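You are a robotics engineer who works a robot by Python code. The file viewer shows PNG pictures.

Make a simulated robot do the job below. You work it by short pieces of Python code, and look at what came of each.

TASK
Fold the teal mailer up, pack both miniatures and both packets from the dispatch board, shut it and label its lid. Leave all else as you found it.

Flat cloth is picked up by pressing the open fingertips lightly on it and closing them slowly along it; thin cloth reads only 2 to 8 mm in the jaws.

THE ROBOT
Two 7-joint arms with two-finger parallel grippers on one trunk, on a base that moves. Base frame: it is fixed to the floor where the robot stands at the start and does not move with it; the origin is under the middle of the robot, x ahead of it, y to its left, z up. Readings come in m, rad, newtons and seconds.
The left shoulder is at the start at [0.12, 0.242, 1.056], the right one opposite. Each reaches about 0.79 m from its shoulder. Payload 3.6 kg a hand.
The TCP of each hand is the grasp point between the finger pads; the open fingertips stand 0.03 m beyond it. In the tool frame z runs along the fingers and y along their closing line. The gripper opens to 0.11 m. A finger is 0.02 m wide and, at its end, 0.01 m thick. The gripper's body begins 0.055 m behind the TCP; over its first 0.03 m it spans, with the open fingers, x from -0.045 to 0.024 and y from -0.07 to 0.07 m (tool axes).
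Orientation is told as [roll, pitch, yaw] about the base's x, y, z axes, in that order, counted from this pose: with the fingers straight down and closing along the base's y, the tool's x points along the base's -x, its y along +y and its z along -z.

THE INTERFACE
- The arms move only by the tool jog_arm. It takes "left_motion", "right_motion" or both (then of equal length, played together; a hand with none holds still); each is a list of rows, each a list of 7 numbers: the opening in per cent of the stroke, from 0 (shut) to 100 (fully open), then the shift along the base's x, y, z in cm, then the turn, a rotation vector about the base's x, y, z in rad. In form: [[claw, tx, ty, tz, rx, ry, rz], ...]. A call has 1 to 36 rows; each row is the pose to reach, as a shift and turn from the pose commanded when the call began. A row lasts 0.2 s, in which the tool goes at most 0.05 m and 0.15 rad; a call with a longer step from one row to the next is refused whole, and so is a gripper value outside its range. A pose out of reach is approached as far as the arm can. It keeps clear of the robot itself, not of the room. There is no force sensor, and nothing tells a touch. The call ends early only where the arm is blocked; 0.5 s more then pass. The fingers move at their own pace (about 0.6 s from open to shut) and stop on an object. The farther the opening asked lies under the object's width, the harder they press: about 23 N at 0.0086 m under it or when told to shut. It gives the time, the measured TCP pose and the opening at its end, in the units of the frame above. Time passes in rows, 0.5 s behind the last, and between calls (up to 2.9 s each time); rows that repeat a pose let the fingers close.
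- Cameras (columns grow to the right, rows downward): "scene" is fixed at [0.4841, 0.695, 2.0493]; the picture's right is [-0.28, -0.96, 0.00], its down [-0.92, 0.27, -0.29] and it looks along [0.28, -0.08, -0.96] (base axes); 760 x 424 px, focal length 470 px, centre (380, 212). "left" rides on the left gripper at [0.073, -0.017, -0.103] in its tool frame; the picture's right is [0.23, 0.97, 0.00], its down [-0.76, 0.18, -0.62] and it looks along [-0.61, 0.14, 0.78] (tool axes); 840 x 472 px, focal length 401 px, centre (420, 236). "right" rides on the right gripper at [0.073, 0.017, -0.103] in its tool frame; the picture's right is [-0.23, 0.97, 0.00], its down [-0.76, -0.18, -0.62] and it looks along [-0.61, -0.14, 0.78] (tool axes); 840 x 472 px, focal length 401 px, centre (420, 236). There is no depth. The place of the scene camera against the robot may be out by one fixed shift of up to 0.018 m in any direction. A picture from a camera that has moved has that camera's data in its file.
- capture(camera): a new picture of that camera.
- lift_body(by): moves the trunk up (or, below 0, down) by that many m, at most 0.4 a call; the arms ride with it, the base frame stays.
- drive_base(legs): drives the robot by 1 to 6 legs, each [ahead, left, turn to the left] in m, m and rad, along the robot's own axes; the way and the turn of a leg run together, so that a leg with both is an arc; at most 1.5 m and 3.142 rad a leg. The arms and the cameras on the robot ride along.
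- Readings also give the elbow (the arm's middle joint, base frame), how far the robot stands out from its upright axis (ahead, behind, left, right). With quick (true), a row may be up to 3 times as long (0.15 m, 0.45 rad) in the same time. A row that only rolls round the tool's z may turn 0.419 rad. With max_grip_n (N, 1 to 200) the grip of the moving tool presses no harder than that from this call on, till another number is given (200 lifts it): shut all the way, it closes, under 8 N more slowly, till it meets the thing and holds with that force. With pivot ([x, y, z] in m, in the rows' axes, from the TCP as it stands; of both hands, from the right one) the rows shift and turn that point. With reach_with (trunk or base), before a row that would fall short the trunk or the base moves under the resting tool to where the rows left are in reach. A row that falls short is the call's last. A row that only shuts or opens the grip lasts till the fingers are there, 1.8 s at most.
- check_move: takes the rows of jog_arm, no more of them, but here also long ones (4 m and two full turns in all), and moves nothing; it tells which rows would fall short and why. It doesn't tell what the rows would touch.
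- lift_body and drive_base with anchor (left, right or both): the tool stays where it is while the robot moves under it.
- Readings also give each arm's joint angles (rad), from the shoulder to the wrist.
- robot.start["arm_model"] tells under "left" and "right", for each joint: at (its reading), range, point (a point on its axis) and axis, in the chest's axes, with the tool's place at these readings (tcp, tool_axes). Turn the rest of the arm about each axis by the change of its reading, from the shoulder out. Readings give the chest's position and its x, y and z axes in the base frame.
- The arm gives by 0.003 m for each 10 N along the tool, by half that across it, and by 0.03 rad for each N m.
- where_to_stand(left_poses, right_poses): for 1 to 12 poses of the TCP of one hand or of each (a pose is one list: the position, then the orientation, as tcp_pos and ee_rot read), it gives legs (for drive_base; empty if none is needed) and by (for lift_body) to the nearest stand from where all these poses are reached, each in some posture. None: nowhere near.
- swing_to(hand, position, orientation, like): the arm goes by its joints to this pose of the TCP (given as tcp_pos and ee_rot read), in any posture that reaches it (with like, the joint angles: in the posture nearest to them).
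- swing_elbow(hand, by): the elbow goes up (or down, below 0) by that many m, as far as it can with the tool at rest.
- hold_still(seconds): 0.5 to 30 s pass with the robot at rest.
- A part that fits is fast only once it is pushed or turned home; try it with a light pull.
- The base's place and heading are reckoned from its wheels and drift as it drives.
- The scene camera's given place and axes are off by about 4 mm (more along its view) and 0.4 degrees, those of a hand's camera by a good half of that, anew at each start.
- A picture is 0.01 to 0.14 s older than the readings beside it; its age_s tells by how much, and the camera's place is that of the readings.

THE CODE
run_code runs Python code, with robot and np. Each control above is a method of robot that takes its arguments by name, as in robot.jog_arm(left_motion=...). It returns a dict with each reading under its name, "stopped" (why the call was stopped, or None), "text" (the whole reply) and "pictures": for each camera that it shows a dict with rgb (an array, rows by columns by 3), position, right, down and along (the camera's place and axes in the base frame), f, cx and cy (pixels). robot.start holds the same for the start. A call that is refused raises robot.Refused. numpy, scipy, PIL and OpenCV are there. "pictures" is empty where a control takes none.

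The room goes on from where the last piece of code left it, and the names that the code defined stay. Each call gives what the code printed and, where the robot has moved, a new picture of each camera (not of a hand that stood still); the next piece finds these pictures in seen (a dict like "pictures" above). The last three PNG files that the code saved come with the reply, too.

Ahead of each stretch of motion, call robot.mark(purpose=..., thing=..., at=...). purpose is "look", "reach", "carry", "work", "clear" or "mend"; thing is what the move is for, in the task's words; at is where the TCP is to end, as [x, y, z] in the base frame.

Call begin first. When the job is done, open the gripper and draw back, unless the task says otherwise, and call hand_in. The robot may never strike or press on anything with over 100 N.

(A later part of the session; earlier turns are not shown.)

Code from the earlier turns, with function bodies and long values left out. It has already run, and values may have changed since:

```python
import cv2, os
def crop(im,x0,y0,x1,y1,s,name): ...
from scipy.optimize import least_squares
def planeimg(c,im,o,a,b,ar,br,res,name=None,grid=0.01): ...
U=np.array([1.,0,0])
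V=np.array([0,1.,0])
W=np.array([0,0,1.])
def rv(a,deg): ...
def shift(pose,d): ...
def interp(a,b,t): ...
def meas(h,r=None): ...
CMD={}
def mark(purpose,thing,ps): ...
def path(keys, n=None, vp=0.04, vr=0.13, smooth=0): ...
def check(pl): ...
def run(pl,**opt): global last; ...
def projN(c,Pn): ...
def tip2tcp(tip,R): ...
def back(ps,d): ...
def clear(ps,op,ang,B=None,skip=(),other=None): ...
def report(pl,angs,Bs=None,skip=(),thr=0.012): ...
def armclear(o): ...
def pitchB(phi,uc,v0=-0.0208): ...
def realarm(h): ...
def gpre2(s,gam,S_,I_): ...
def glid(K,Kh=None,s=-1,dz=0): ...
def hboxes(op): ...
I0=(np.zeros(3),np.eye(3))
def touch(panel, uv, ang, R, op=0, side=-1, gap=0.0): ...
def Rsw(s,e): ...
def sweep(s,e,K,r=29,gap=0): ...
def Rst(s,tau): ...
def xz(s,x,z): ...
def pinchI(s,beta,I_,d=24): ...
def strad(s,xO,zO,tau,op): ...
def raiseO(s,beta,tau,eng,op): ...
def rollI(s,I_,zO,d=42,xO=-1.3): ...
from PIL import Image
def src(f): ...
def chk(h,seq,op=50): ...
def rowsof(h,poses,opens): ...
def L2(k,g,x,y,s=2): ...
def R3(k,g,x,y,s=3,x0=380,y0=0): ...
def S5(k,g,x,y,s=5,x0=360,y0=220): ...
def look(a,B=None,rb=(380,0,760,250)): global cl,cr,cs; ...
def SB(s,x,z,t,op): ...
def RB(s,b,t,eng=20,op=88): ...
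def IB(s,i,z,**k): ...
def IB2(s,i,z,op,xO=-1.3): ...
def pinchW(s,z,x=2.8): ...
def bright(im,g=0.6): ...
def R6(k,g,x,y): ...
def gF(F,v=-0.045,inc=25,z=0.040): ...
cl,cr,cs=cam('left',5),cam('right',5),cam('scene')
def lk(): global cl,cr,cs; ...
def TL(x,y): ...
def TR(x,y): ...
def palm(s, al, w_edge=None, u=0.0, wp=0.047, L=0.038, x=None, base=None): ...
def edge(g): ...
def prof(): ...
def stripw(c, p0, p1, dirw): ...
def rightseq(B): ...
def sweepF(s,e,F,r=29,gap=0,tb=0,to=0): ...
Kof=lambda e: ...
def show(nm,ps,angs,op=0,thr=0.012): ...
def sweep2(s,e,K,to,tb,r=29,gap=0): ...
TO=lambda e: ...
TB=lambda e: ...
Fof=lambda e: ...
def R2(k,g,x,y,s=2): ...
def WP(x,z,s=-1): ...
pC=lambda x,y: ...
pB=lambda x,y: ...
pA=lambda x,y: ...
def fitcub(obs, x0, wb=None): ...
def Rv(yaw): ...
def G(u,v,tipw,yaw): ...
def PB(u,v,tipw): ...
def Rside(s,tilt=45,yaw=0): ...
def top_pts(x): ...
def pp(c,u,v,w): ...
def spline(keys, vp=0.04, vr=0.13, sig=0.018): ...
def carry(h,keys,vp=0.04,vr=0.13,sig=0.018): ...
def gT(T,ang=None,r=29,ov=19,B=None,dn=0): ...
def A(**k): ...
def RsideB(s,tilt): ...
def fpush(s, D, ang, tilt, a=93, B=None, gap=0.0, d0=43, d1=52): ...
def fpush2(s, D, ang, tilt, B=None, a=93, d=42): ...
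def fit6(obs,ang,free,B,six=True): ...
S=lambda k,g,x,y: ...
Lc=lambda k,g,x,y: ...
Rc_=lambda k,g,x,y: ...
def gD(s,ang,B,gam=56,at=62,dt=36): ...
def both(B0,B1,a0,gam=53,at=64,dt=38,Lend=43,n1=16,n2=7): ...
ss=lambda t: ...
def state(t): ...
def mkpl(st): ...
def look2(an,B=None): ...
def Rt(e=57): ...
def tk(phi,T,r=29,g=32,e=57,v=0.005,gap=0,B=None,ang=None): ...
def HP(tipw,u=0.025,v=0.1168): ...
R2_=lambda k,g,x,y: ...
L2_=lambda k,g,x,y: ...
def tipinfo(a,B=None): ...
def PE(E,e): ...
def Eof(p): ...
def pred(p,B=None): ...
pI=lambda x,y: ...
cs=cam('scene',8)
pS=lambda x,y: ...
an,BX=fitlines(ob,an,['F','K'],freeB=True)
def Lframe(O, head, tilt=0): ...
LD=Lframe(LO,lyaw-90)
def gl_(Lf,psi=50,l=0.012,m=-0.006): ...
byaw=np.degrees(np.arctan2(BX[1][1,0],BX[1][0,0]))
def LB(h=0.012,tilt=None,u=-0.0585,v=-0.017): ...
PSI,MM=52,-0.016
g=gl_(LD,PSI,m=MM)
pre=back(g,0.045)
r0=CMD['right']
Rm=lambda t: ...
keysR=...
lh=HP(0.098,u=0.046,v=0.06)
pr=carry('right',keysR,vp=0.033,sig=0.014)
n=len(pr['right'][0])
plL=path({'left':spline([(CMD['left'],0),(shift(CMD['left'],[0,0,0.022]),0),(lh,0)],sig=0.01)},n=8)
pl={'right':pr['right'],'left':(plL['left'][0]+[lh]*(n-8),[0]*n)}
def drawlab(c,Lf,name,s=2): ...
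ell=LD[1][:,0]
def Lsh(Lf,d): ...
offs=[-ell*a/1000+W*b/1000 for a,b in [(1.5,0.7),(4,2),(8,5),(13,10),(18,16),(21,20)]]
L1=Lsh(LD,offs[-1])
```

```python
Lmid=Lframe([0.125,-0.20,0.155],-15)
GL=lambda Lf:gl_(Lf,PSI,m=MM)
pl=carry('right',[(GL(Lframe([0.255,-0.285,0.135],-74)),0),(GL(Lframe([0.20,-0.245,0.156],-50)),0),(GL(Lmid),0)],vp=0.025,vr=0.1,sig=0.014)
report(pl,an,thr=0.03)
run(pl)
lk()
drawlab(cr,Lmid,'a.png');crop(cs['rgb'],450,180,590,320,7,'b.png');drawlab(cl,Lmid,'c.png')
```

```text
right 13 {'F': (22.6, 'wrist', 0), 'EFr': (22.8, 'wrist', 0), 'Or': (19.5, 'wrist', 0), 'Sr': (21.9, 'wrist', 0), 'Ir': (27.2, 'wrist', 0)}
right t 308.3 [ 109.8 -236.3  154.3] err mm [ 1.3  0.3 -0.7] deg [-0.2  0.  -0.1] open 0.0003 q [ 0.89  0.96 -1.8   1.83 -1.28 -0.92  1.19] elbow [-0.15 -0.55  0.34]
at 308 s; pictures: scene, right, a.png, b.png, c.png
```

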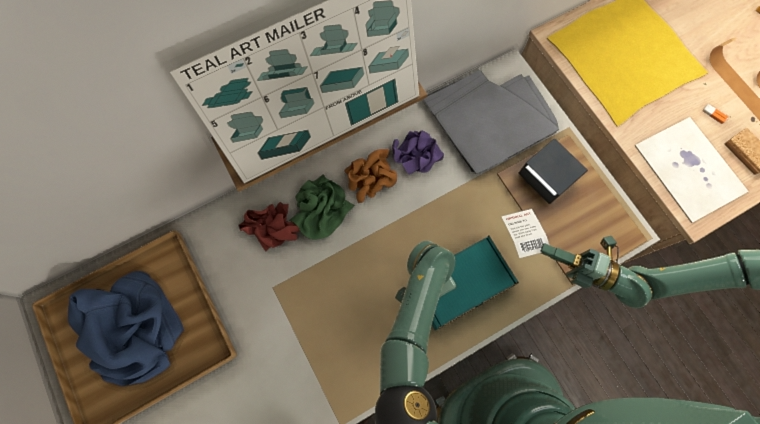

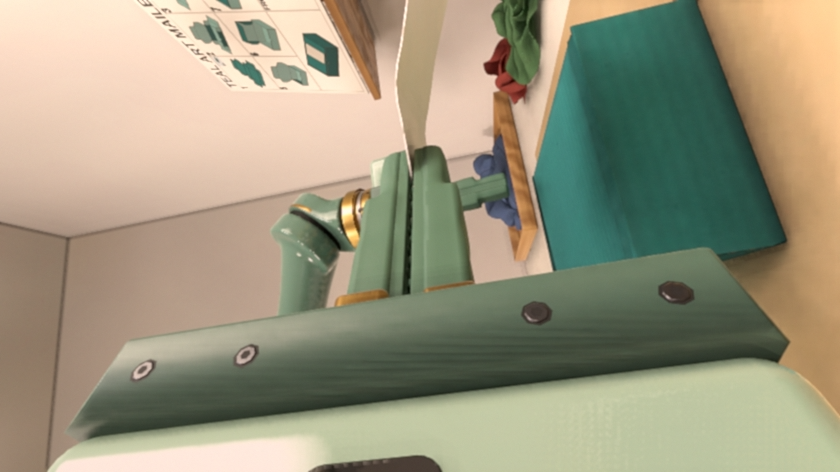

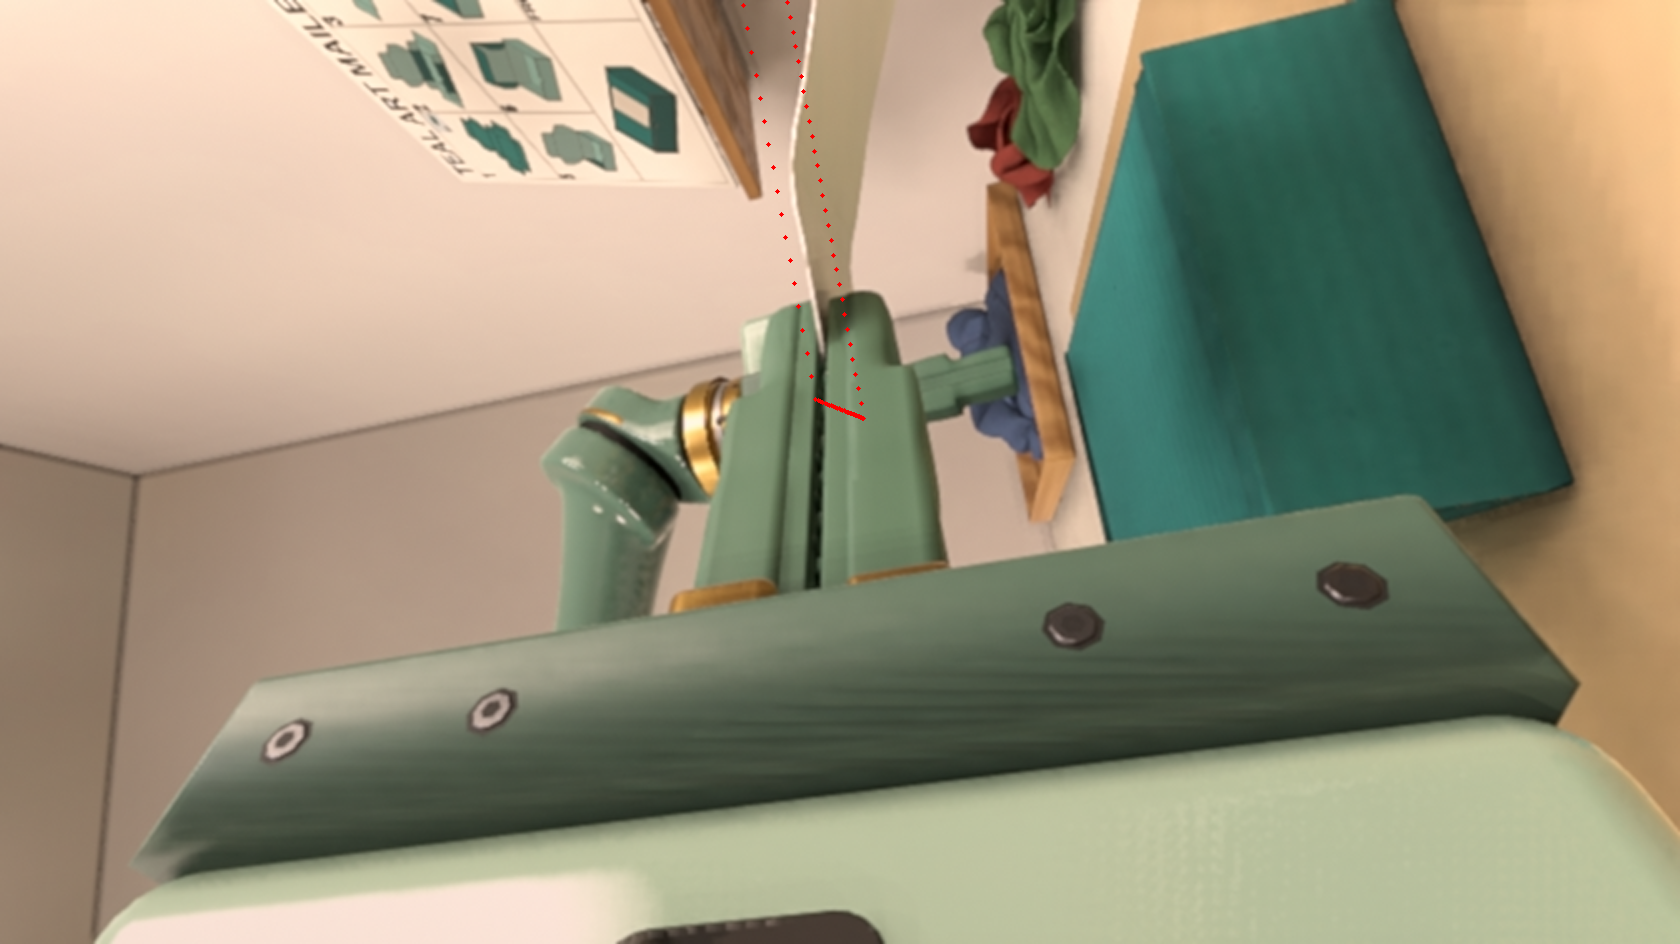

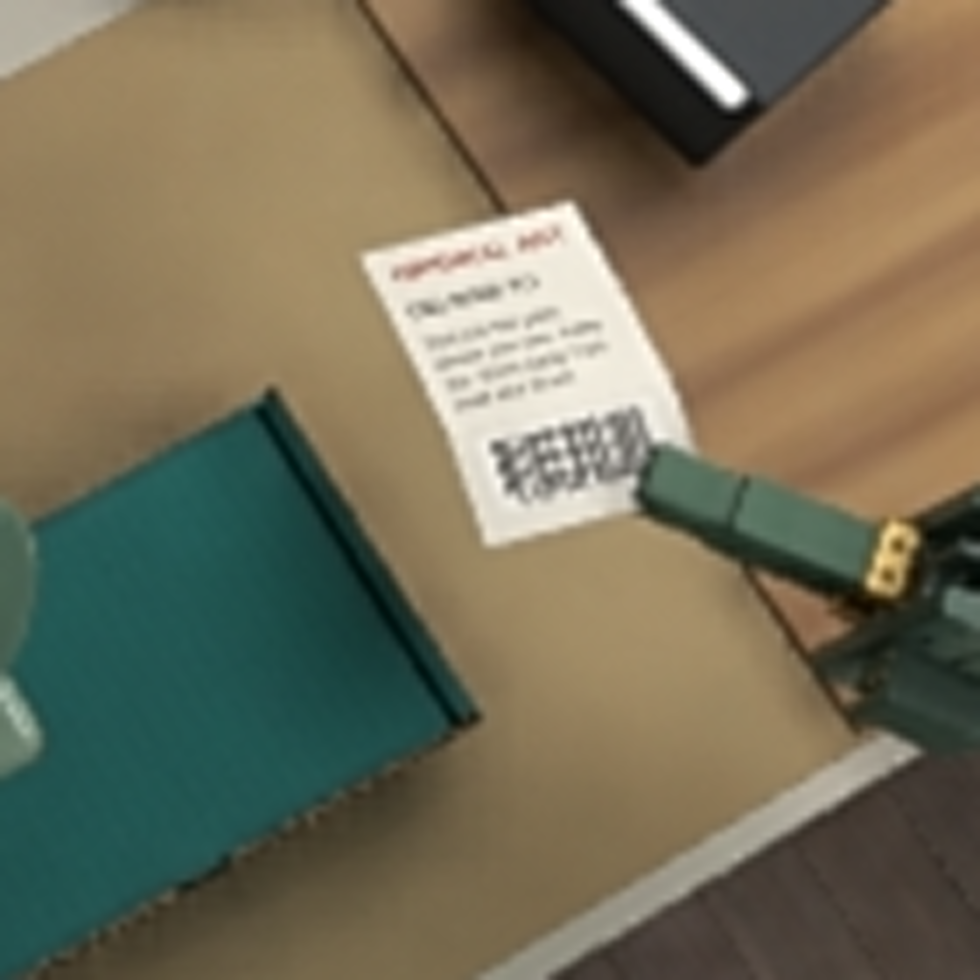

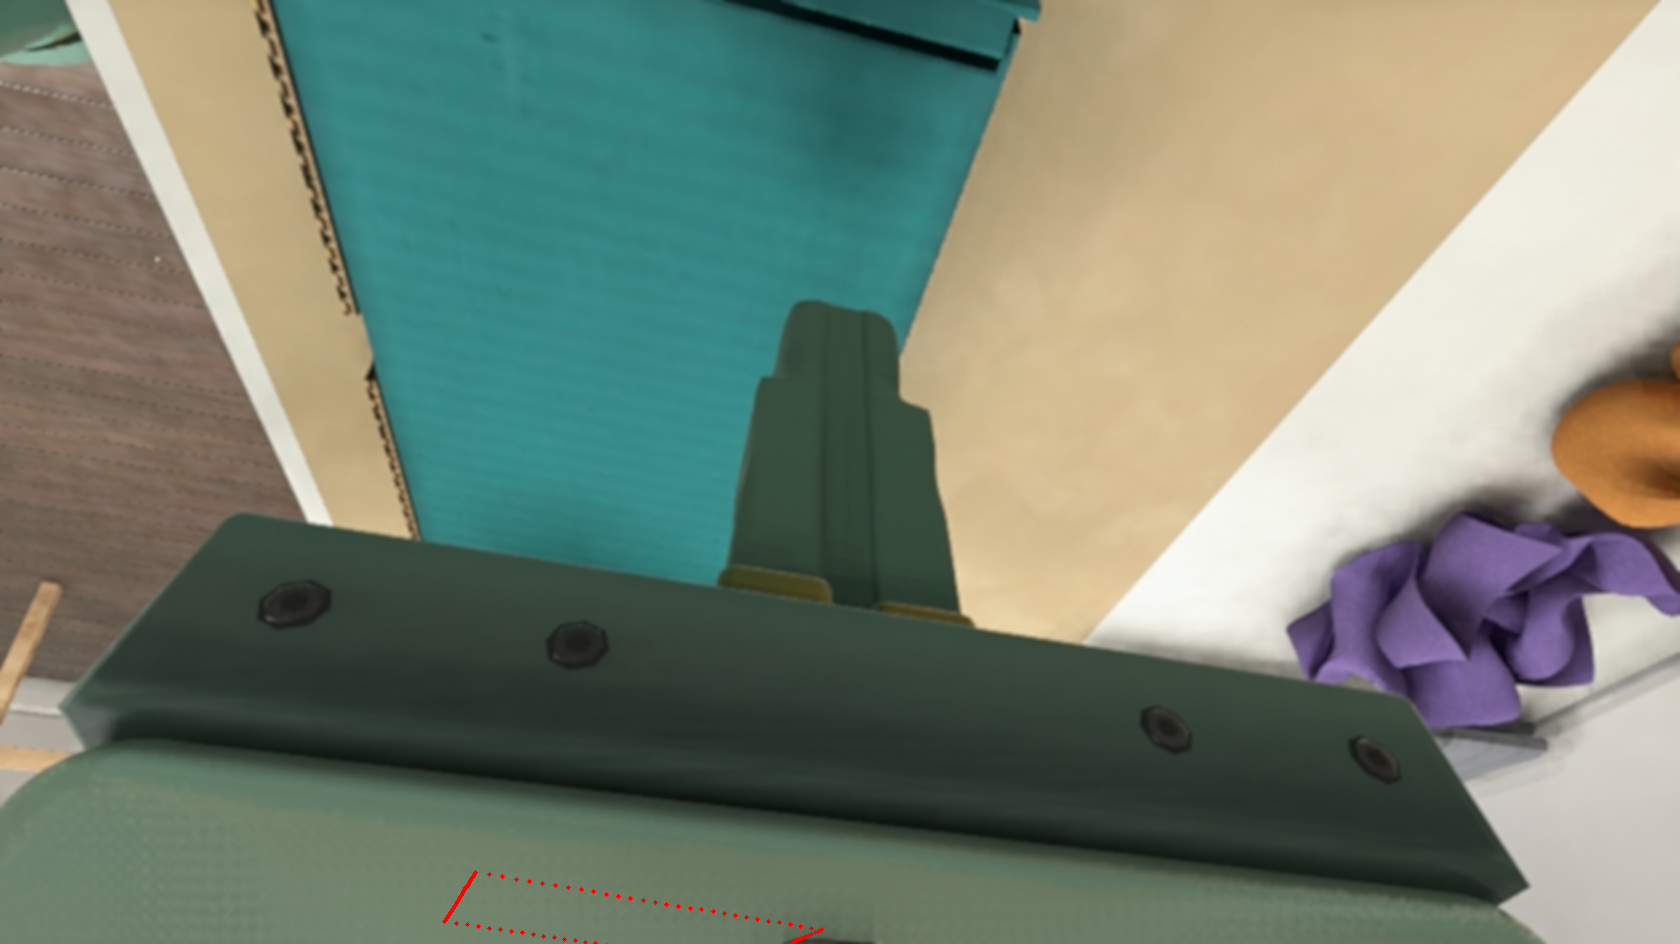

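```python
def labpt(Lf,l,m,th,seg=(0.0383,0.0767)):
    p=np.zeros(3);a=0;prev=0;R=np.eye(3)
    for s_,t in zip(list(seg)+[9],list(th)+[0]):
        d=min(l,s_)-prev;p=p+d*np.array([np.cos(a),0,-np.sin(a)])
        if l<=s_: break
        prev=s_;a+=np.radians(t)
    return Lf[0]+Lf[1]@(p+[0,m,0])
def fitlab(Lf,pts,edges,th0=(20,5)):
    def mk(x): return (Lf[0]+Lf[1]@[x[0]/1000,x[1]/1000,x[2]/1000],Lf[1]@rv(W,x[3])@rv(V,x[4])),x[5:]
    def res(x):
        L_,th=mk(x);r=[]
        for c,l,m,px,py in pts: r+=list((projN(c,labpt(L_,l,m,th)[None])[0][0]-[px,py])*(3 if c['f']>450 else 1))
        for c,m,px,py in edges:
            uv=projN(c,np.array([labpt(L_,l,m,th) for l in np.linspace(0,0.115,461)]))[0];i=np.argmin(np.linalg.norm(uv-[px,py],axis=1));i=min(i,459);t=uv[i+1]-uv[i];t/=np.linalg.norm(t);d=np.array([px,py])-uv[i];r.append(t[0]*d[1]-t[1]*d[0])
        return np.r_[r,x[:5]*0.3,(x[5:]-th0)*0.01]
    so=least_squares(res,np.r_[np.zeros(5),th0].astype(float),diff_step=1e-3,x_scale=1);L_,th=mk(so.x)
    print('offs',so.x[:5].round(1),'bends',th.round(1),'res',so.fun[:-7].round(1));e=Lf[1].T@(labpt(L_,0.115,0,th)-Lf[0]);print('far end in label axes',(e*1000).round(1));return L_,th
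S7=lambda l,m,x,y:(cs,l,m,450+x/7,180+y/7)
Lfit,th=fitlab(Lmid,[S7(0,0.038,484,547),S7(0.115,0.038,359,253),S7(0.115,-0.038,571,199)],[(cr,-0.038,x/2,y/2) for x,y in [(817,320),(800,220),(797,125),(813,5)]]+[(cr,0.038,x/2,y/2) for x,y in [(851,285),(857,220),(875,110),(893,5)]])
im=cv2.resize(cr['rgb'],None,fx=3,fy=3,interpolation=cv2.INTER_CUBIC)
for m in (-0.038,0.038):
    for q in projN(cr,np.array([labpt(Lfit,l,m,th) for l in np.linspace(0,0.115,47)]))[0]: cv2.circle(im,(int(q[0]*3),int(q[1]*3)),2,(255,0,0),-1)
Image.fromarray(im[:700,1000:1600]).save('a.png')
print([ (projN(cr,labpt(Lfit,l,-0.038,th)[None])[0][0]).round() for l in (0.0383,0.06,0.0767)])
planeimg(cs,cs['rgb'],[0,0,0.066],-V,U,(-0.09,0.19),(0.07,0.25),0.00025,'b.png',grid=0.01)
```

```text
offs [ 1.2  1.1 -2.5 -0.2  0.4] bends [19.2  1.6] res [ 1.3 -0.7 -0.2 -0.  -0.8  1.  -0.3  0.  -0.2 -1.3  0.3  0.9  1.1  0.5]
far end in label axes [111.4   0.7 -29.5]
[array([395.,  84.]), array([405.,  19.]), array([413., -32.])]
at 308 s; pictures: a.png, b.png
```

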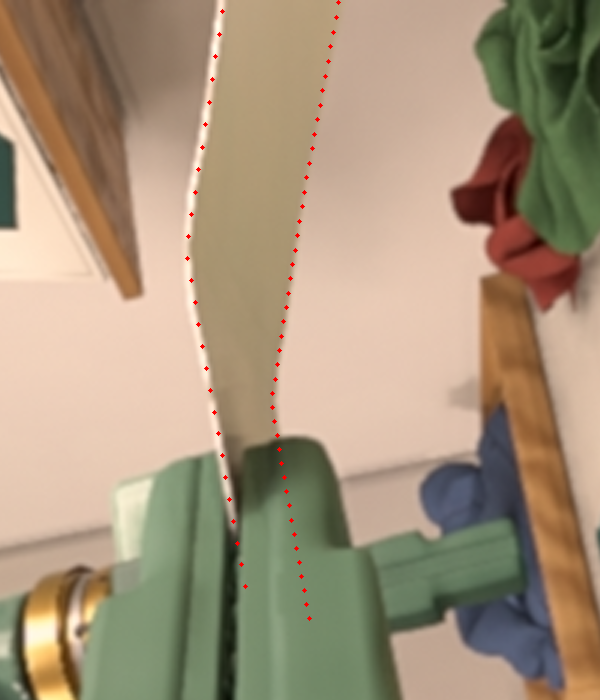

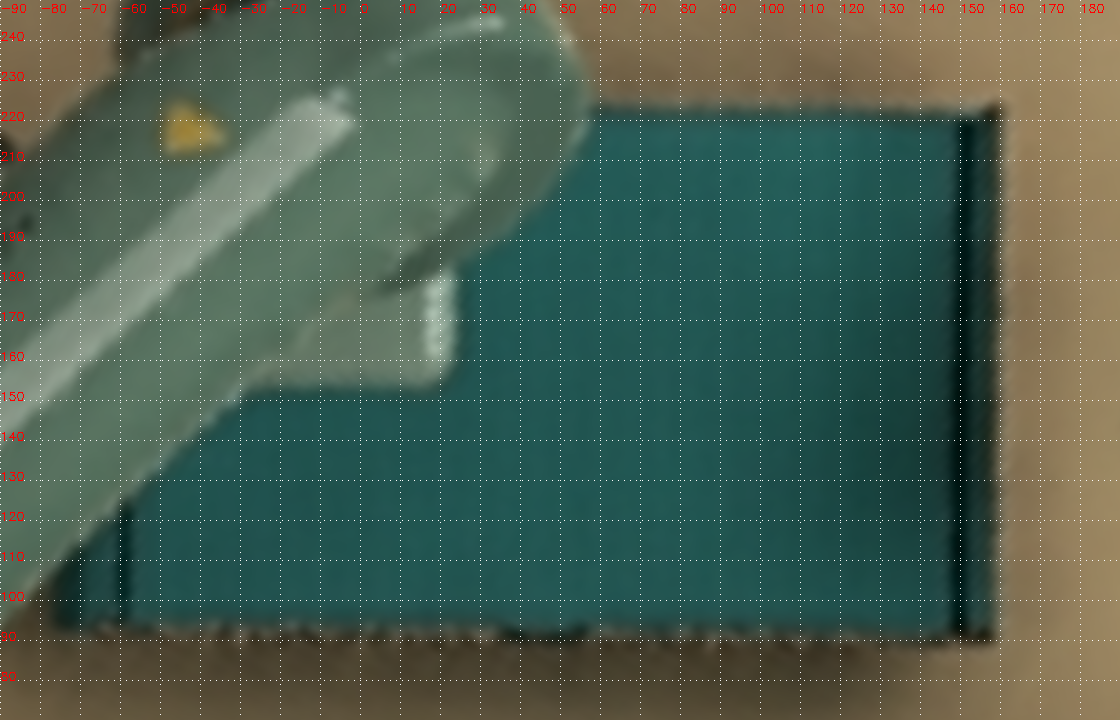

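```python
# label pose from the hand, as fitted
Mg=meas('right');Goff=(Lfit[1].T@(CMD['right'][0]-Lfit[0]),Lfit[1].T@CMD['right'][1]);print((Goff[0]*1000).round(1),(GL(I0)[0]*1000).round(1))
def GL2(Lf): return GL((Lf[0]+Lf[1]@[-0.0008,-0.0008,0],Lf[1]))
UF=0.2163;VL=-0.0627
def Lat(du,h,tilt): 
    R=rv(W,byaw);return Lframe(np.array([UF,VL-0.001,0.0657])+R@[-du,0,h],byaw,tilt)
Lpre=Lat(0.1102,0.039,0)
pl=carry('right',[(GL2(Lframe([0.112,-0.125,0.14],-6)),0),(GL2(Lat(0.1102,0.055,0)),0),(GL2(Lpre),0)],vp=0.022,vr=0.1,sig=0.014)
report(pl,an,thr=0.03)
mark('carry','label',GL2(Lat(0.1128,0.0175,15)))
run(pl)
lk()
def drawl(c,Lf,th,name,s=2,box=None):
    im=cv2.resize(c['rgb'],None,fx=s,fy=s,interpolation=cv2.INTER_CUBIC)
    Pn=[labpt(Lf,l,m,th) for m in (-0.038,0.038) for l in np.linspace(0,0.115,31)]+[labpt(Lf,l,m,th) for l in (0,0.115) for m in np.linspace(-0.038,0.038,20)]
    for q in projN(c,np.array(Pn))[0]: cv2.circle(im,(int(q[0]*s),int(q[1]*s)),1 if s>3 else 2,(255,0,0),-1)
    if box: im=im[box[1]*s:box[3]*s,box[0]*s:box[2]*s]
    Image.fromarray(im).save(name)
drawl(cl,Lpre,th,'a.png');drawl(cr,Lpre,th,'b.png');drawl(cs,Lpre,th,'c.png',8,(420,220,550,340))
```

```text
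[ -7.5 -40.8   2.5] [ -6.5 -39.6   0. ]
right 9 {'Or': (5.5, 'body', 8), 'F': (7.1, 'body', 8), 'L': (17.0, 'body', 8), 'EFr': (7.1, 'body', 8), 'Sr': (9.2, 'body', 8), 'Ir': (11.9, 'body', 8), 'T': (20.7, 'body', 8), 'Dr': (22.1, 'body', 8)}
right t 310.5 [  99.3 -100.4  105.2] err mm [1.1 1.6 0.5] deg [-0.2  0.   0.1] open 0.0003 q [ 0.88  0.6  -1.87  1.56 -1.44 -0.85  1.26] elbow [-0.1  -0.46  0.29]
at 311 s; pictures: scene, right, a.png, b.png, c.png
```

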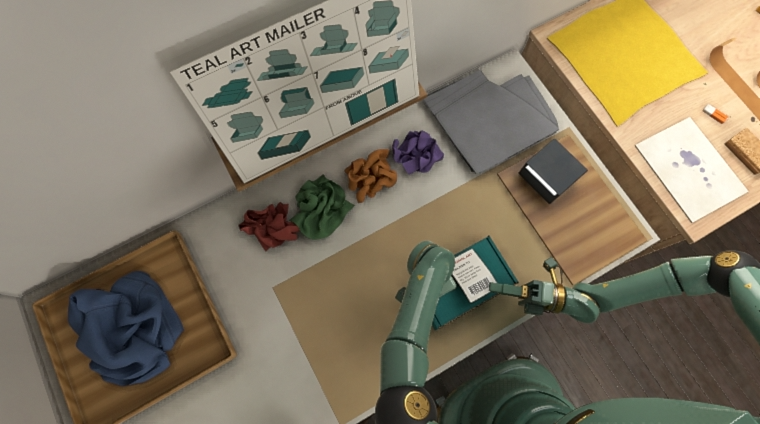

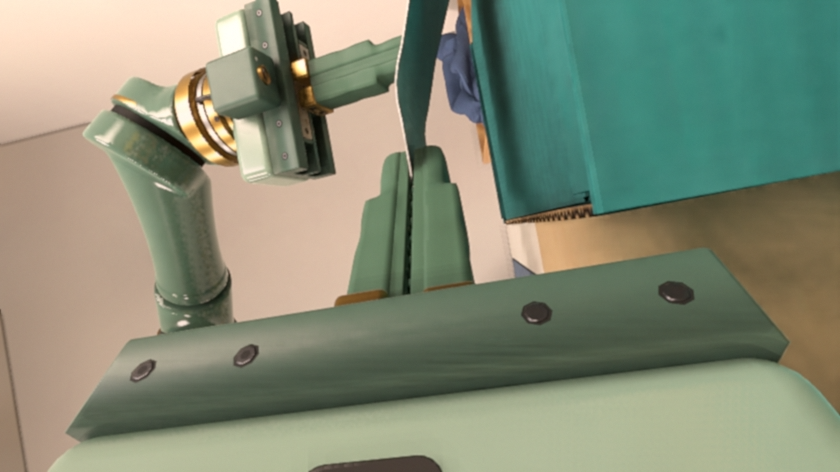

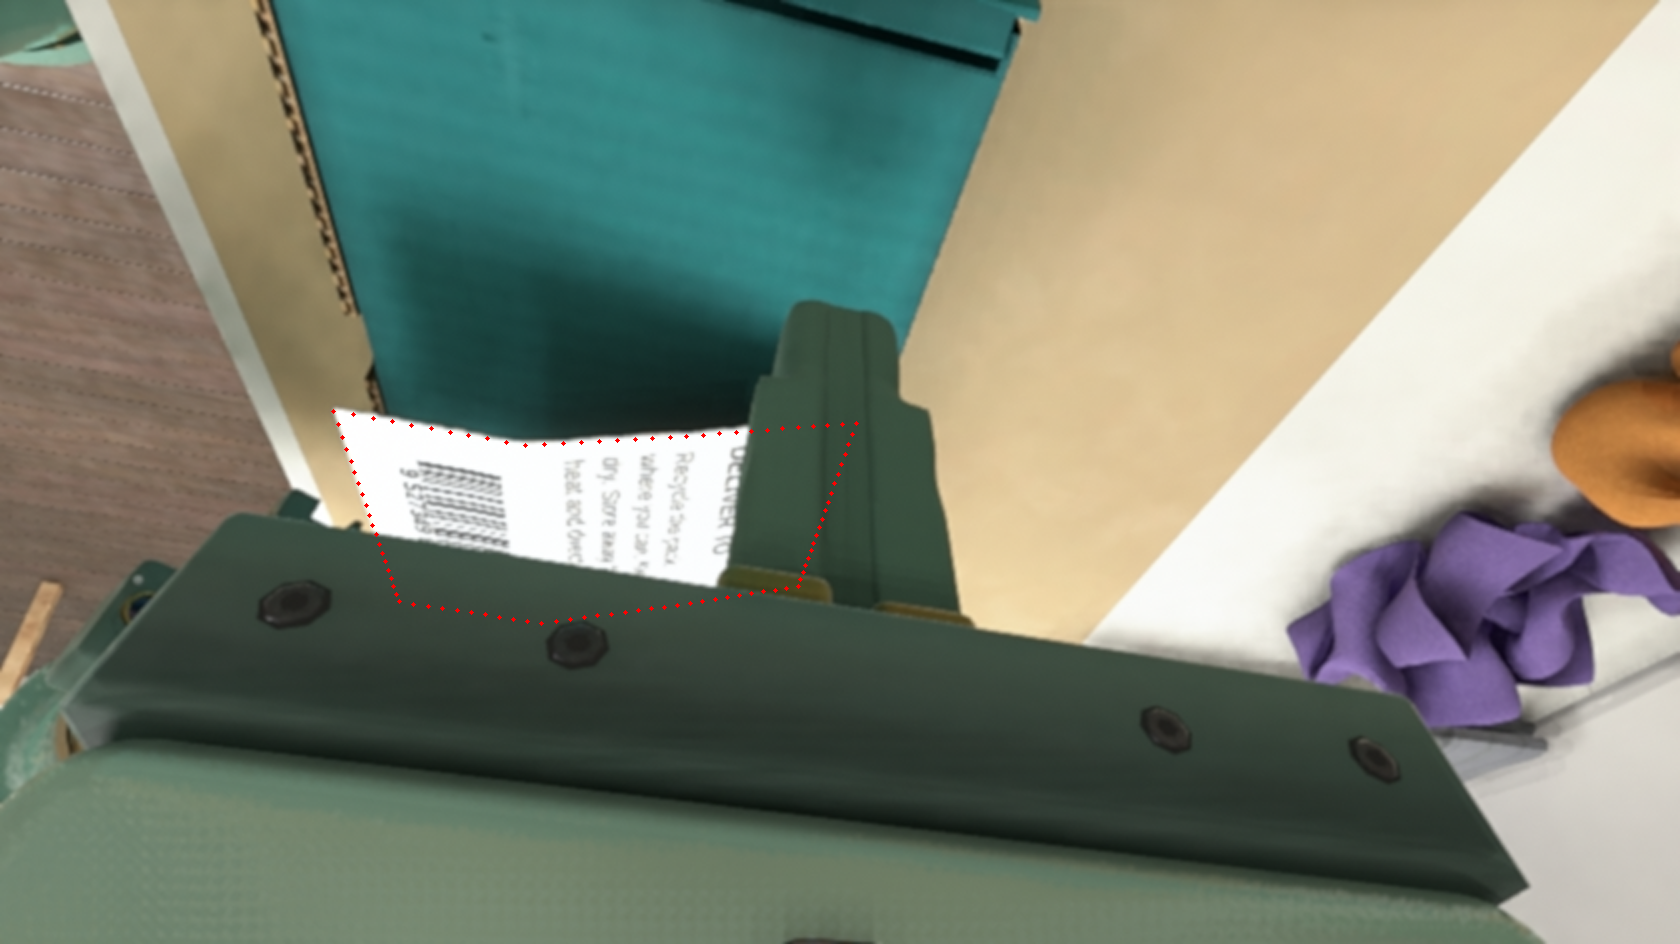

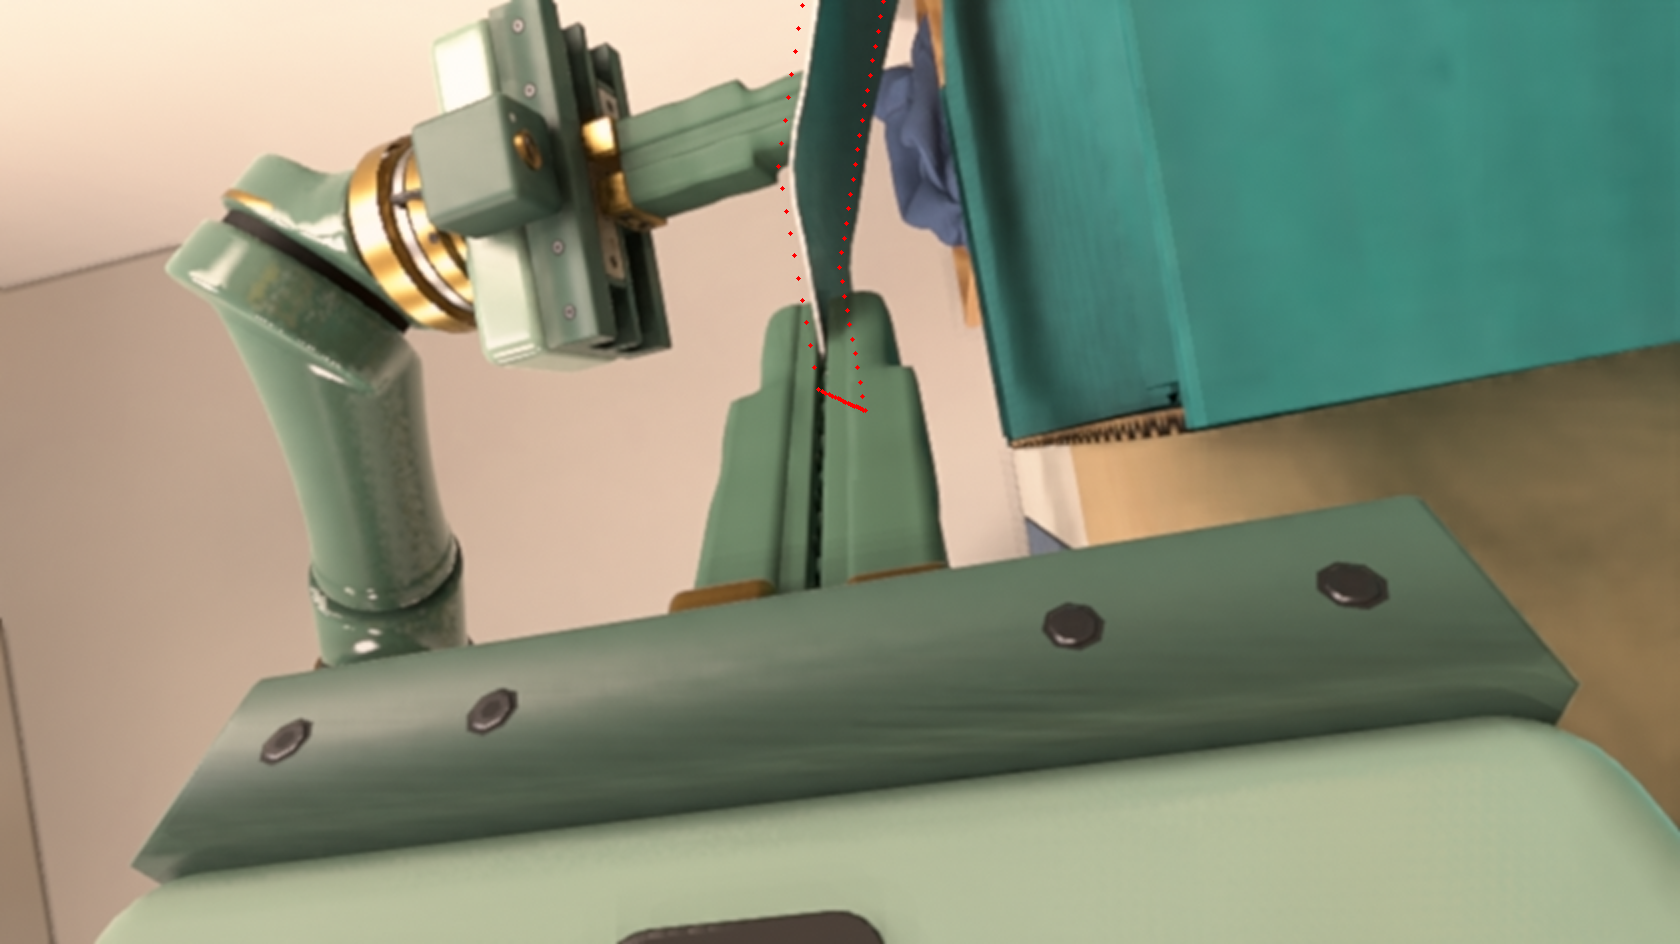

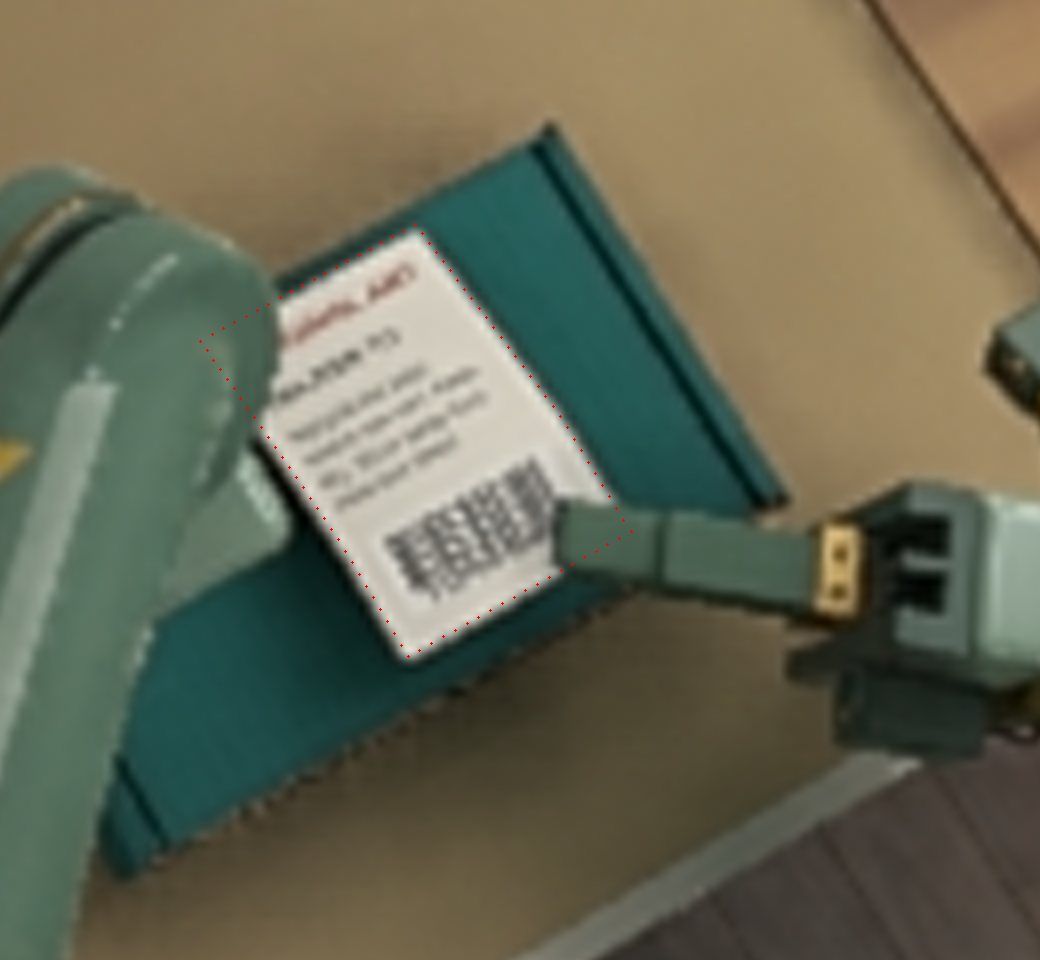

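```python
lk()
Image.fromarray(cs['rgb']).resize((1520,848),Image.BICUBIC).save('s.png')
drawl(cl,Lpre,th,'l.png',s=2)
drawl(cr,Lpre,th,'r.png',s=2)
print(VL)
```

```text
-0.0627
at 311 s; pictures: s.png, l.png, r.png
```

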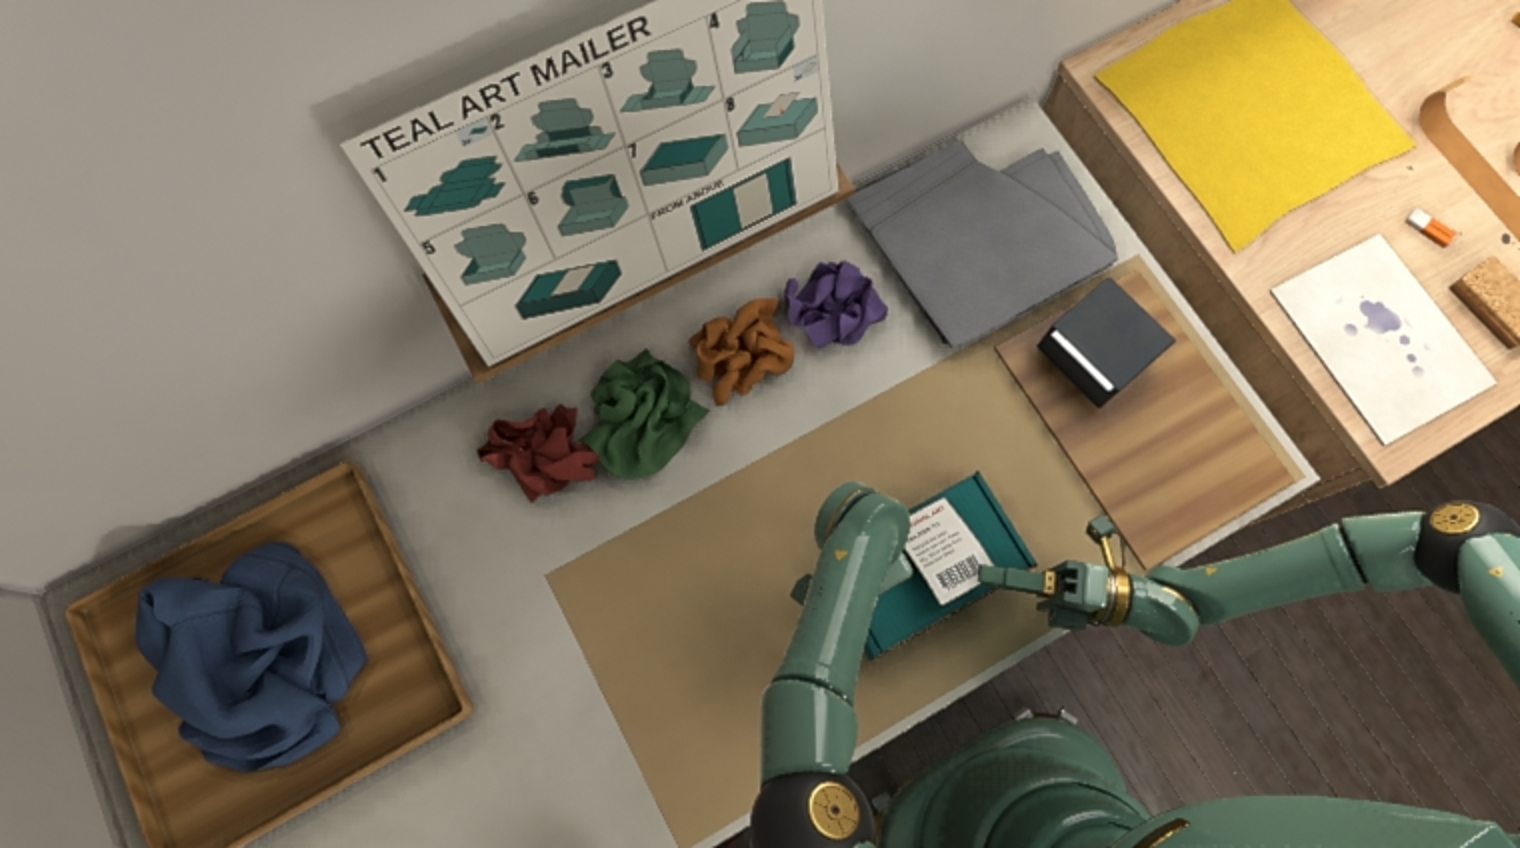

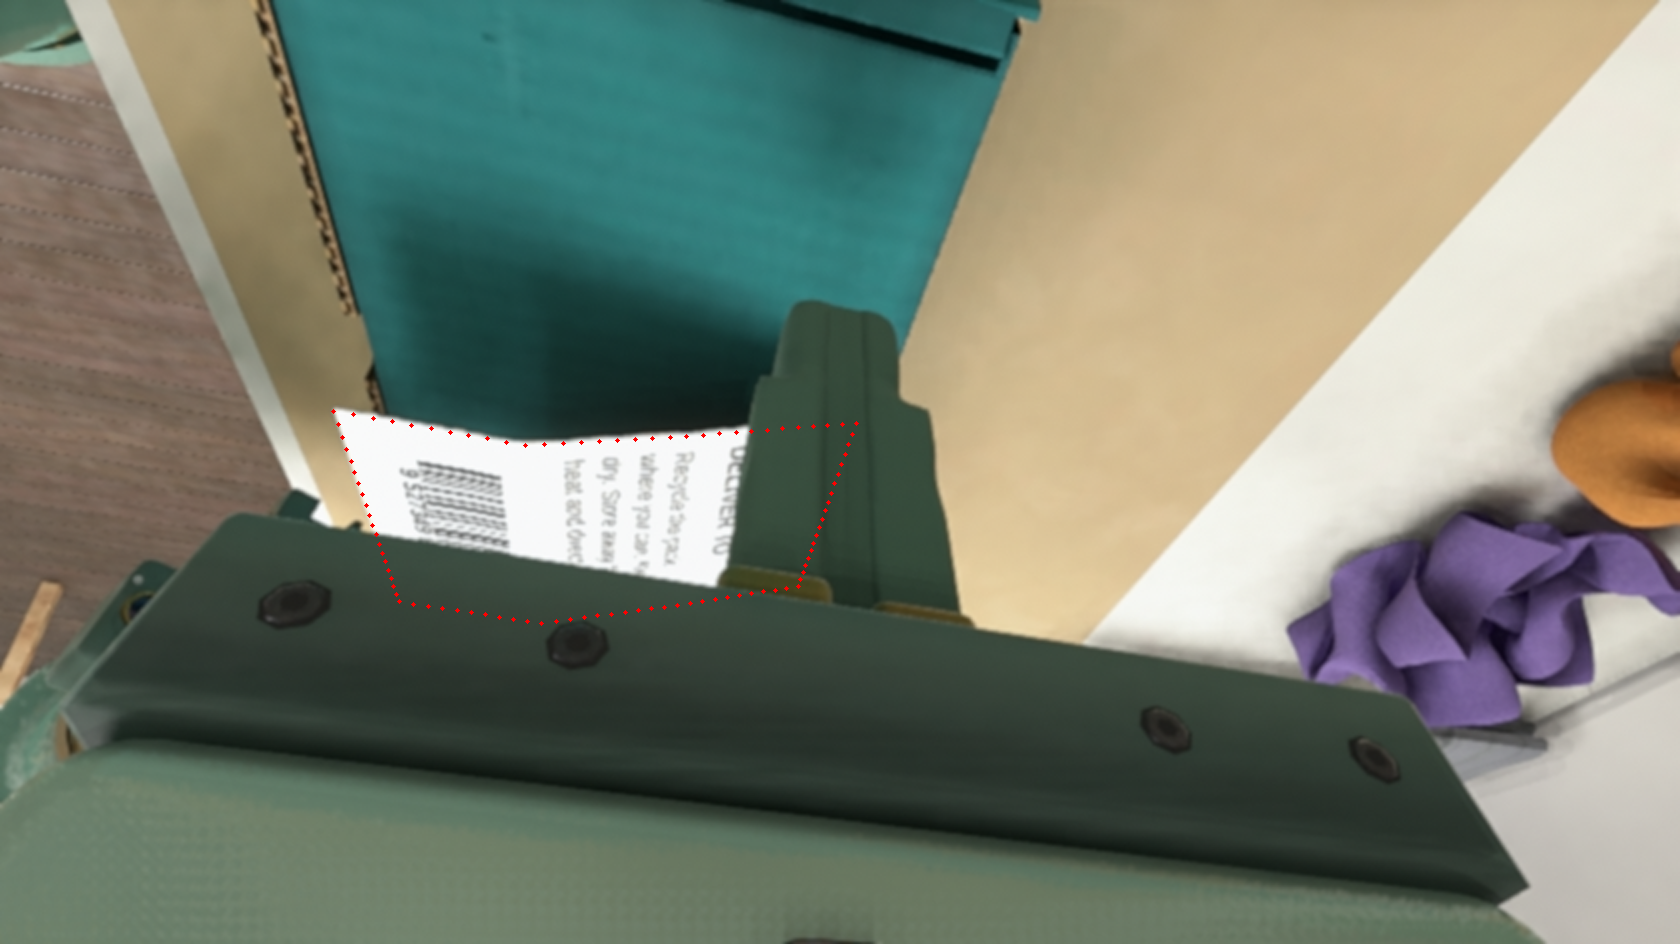

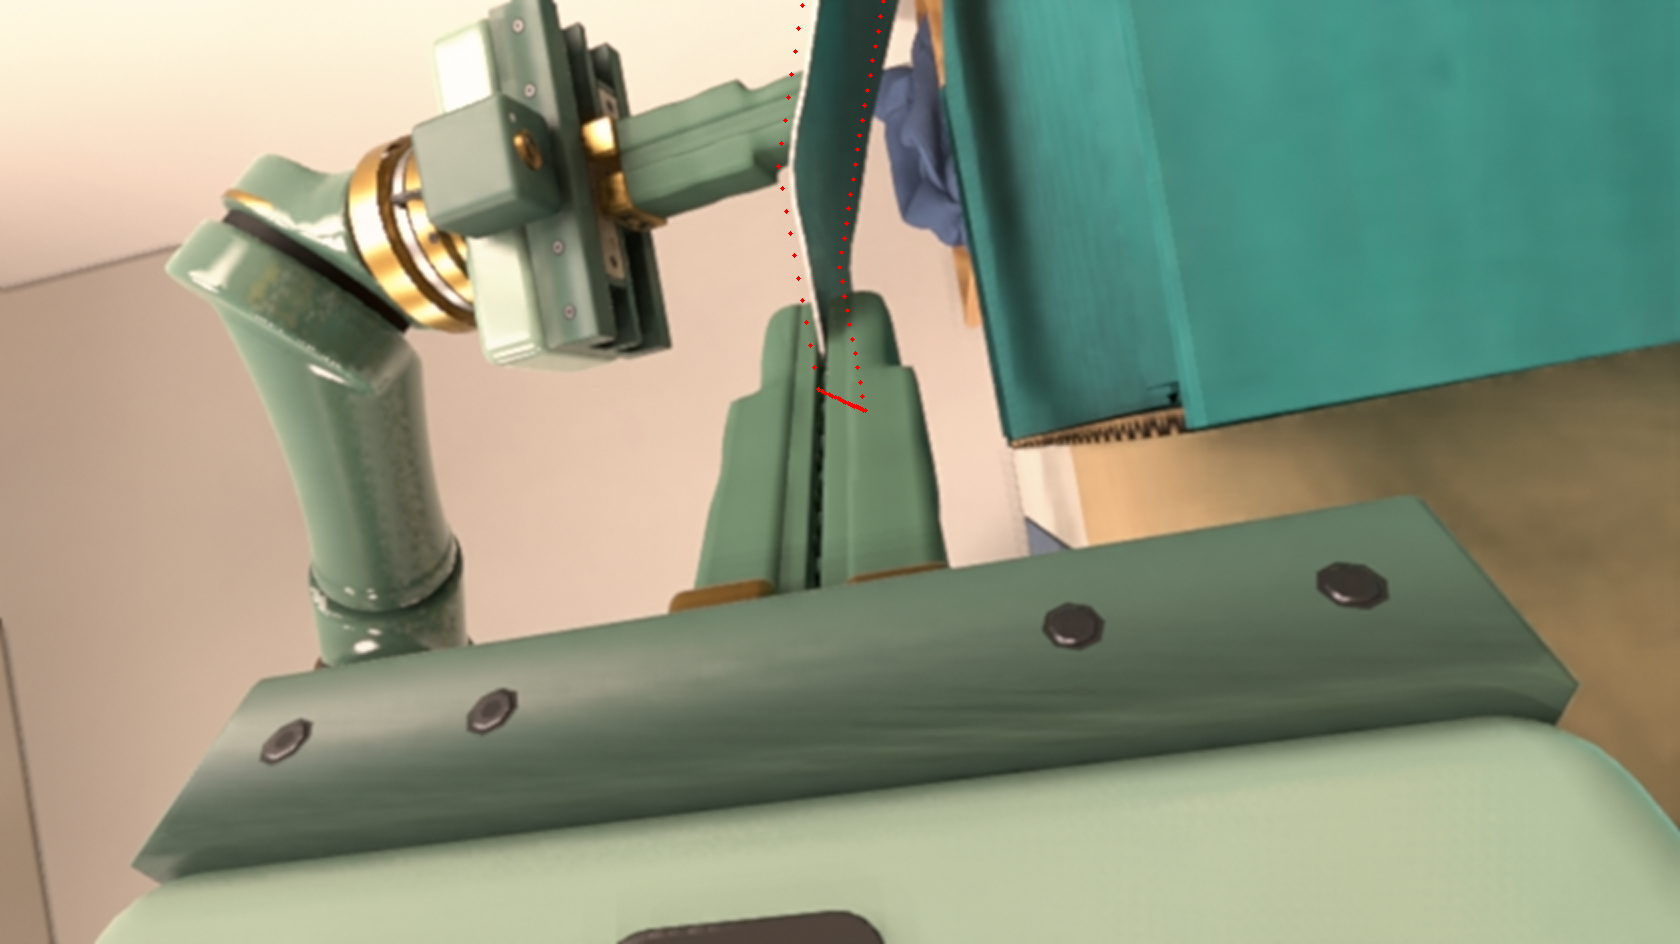

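```python
def ffix(h,tilt,L=0.0383):
    # far end on lid; return du with far strip as flat as the hang allows
    h1=h-L*np.sin(np.radians(tilt))
    return h1
keysL=[Lat(0.1102,0.028,0),Lat(0.1115,0.0255,6),Lat(0.1122,0.021,11),Lat(0.1128,0.0175,15)]
for k in keysL:
    c=clear(GL2(k),0,an,other=(CMD['left'],0));print((GL2(k)[0]*1000).round(1),{a:(round(float(v[0])*1000,1),v[1]) for a,v in c.items() if v[0]<0.02})
pl=path({'right':[(GL2(k),0) for k in keysL]},vp=0.006,vr=0.05)
report(pl,an,thr=0.015)
check(pl)
print(hboxes(0))
print(HP(0.064,0.042,-0.017))
c=clear(HP(0.066,0.042,-0.017),0,an,other=(GL2(keysL[-1]),8));print({a:(round(float(v[0])*1000,1),v[1]) for a,v in c.items() if v[0]<0.05})
```

```text
[  98.1 -102.    93.7] {'F': (7.1, 'body'), 'L': (13.6, 'fin+'), 'T': (13.7, 'fin+'), 'EFr': (7.1, 'body'), 'Or': (5.5, 'body'), 'Sr': (9.2, 'body'), 'Ir': (11.9, 'body')}
[  96.9 -102.    92. ] {'F': (10.7, 'body'), 'L': (11.4, 'fin+'), 'T': (12.0, 'fin+'), 'EFr': (11.0, 'body'), 'Or': (9.5, 'body'), 'Sr': (13.2, 'body'), 'Ir': (15.3, 'body')}
[  96.3 -102.    88.1] {'F': (8.9, 'fin+'), 'L': (6.9, 'fin+'), 'T': (7.8, 'fin+'), 'EFr': (13.3, 'body'), 'Or': (11.7, 'body'), 'Sr': (15.4, 'body'), 'Ir': (17.3, 'body')}
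[  95.8 -102.    85.1] {'F': (6.0, 'fin+'), 'L': (3.6, 'fin+'), 'T': (4.5, 'fin+'), 'EFr': (14.8, 'body'), 'Or': (13.1, 'body'), 'Sr': (16.7, 'body'), 'Ir': (18.5, 'body')}
right 9 {'F': (6.0, 'fin+', 8), 'EFr': (7.1, 'body', 0), 'Or': (5.5, 'body', 0), 'Sr': (9.2, 'body', 0), 'Ir': (11.9, 'body', 1), 'L': (3.6, 'fin+', 8), 'T': (4.5, 'fin+', 8)}
every row is in reach
{'body': array([[-0.024,  0.024],
       [-0.066,  0.066],
       [-0.125, -0.055]]), 'block': array([[-0.048, -0.024],
       [-0.02 ,  0.02 ],
       [-0.1  , -0.055]]), 'wrist': array([[-0.047,  0.047],
       [-0.047,  0.047],
       [-0.23 , -0.14 ]]), 'cam': array([[ 0.024,  0.1  ],
       [-0.035,  0.035],
       [-0.135, -0.092]]), 'tip+': array([[-0.01,  0.01],
       [ 0.  ,  0.01],
       [ 0.  ,  0.03]]), 'fin+': array([[-0.01 ,  0.01 ],
       [ 0.   ,  0.015],
       [-0.042,  0.   ]]), 'brk+': array([[-0.012,  0.012],
       [ 0.   ,  0.018],
       [-0.055, -0.042]]), 'tip-': array([[-0.01,  0.01],
       [-0.01, -0.  ],
       [ 0.  ,  0.03]]), 'fin-': array([[-0.01 ,  0.01 ],
       [-0.015, -0.   ],
       [-0.042,  0.   ]]), 'brk-': array([[-0.012,  0.012],
       [-0.018, -0.   ],
       [-0.055, -0.042]]), 'neck': array([[-0.036,  0.036],
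       [-0.036,  0.036],
       [-0.14 , -0.11 ]])}
(array([ 0.199, -0.059,  0.094]), array([[ 0.017,  1.   , -0.003],
       [ 0.985, -0.018, -0.174],
       [-0.174,  0.   , -0.985]]))
{'K': (15.8, 'tip+'), 'L': (-0.9, 'tip+')}
at 311 s; pictures: scene
```

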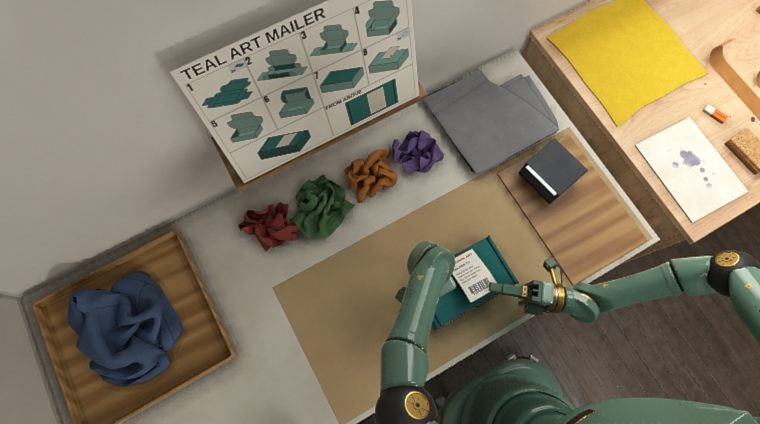

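```python
keysL=[Lat(0.1102,0.028,0),Lat(0.1113,0.0255,6),Lat(0.1119,0.0215,11),Lat(0.1124,0.0185,15)]
Llay=keysL[-1]
pl=path({'right':[(GL2(k),0) for k in keysL]},vp=0.006,vr=0.05)
mark('carry','label onto the lid',GL2(Llay))
run(pl)
lk()
th2=[-2,-13]
drawl(cl,Llay,th2,'l.png',s=2)
drawl(cr,Llay,th2,'r.png',s=2)
drawl(cs,Llay,th2,'s.png',s=6,box=(400,210,560,350))
```

```text
right t 312.6 [  98.  -101.7   86.1] err mm [1.8 0.3 0. ] deg [-0.  -0.1  0.1] open 0.0003 q [ 0.92  0.61 -1.89  1.6  -1.31 -0.69  1.3 ] elbow [-0.09 -0.46  0.3 ]
at 313 s; pictures: scene, right, l.png, r.png, s.png
```

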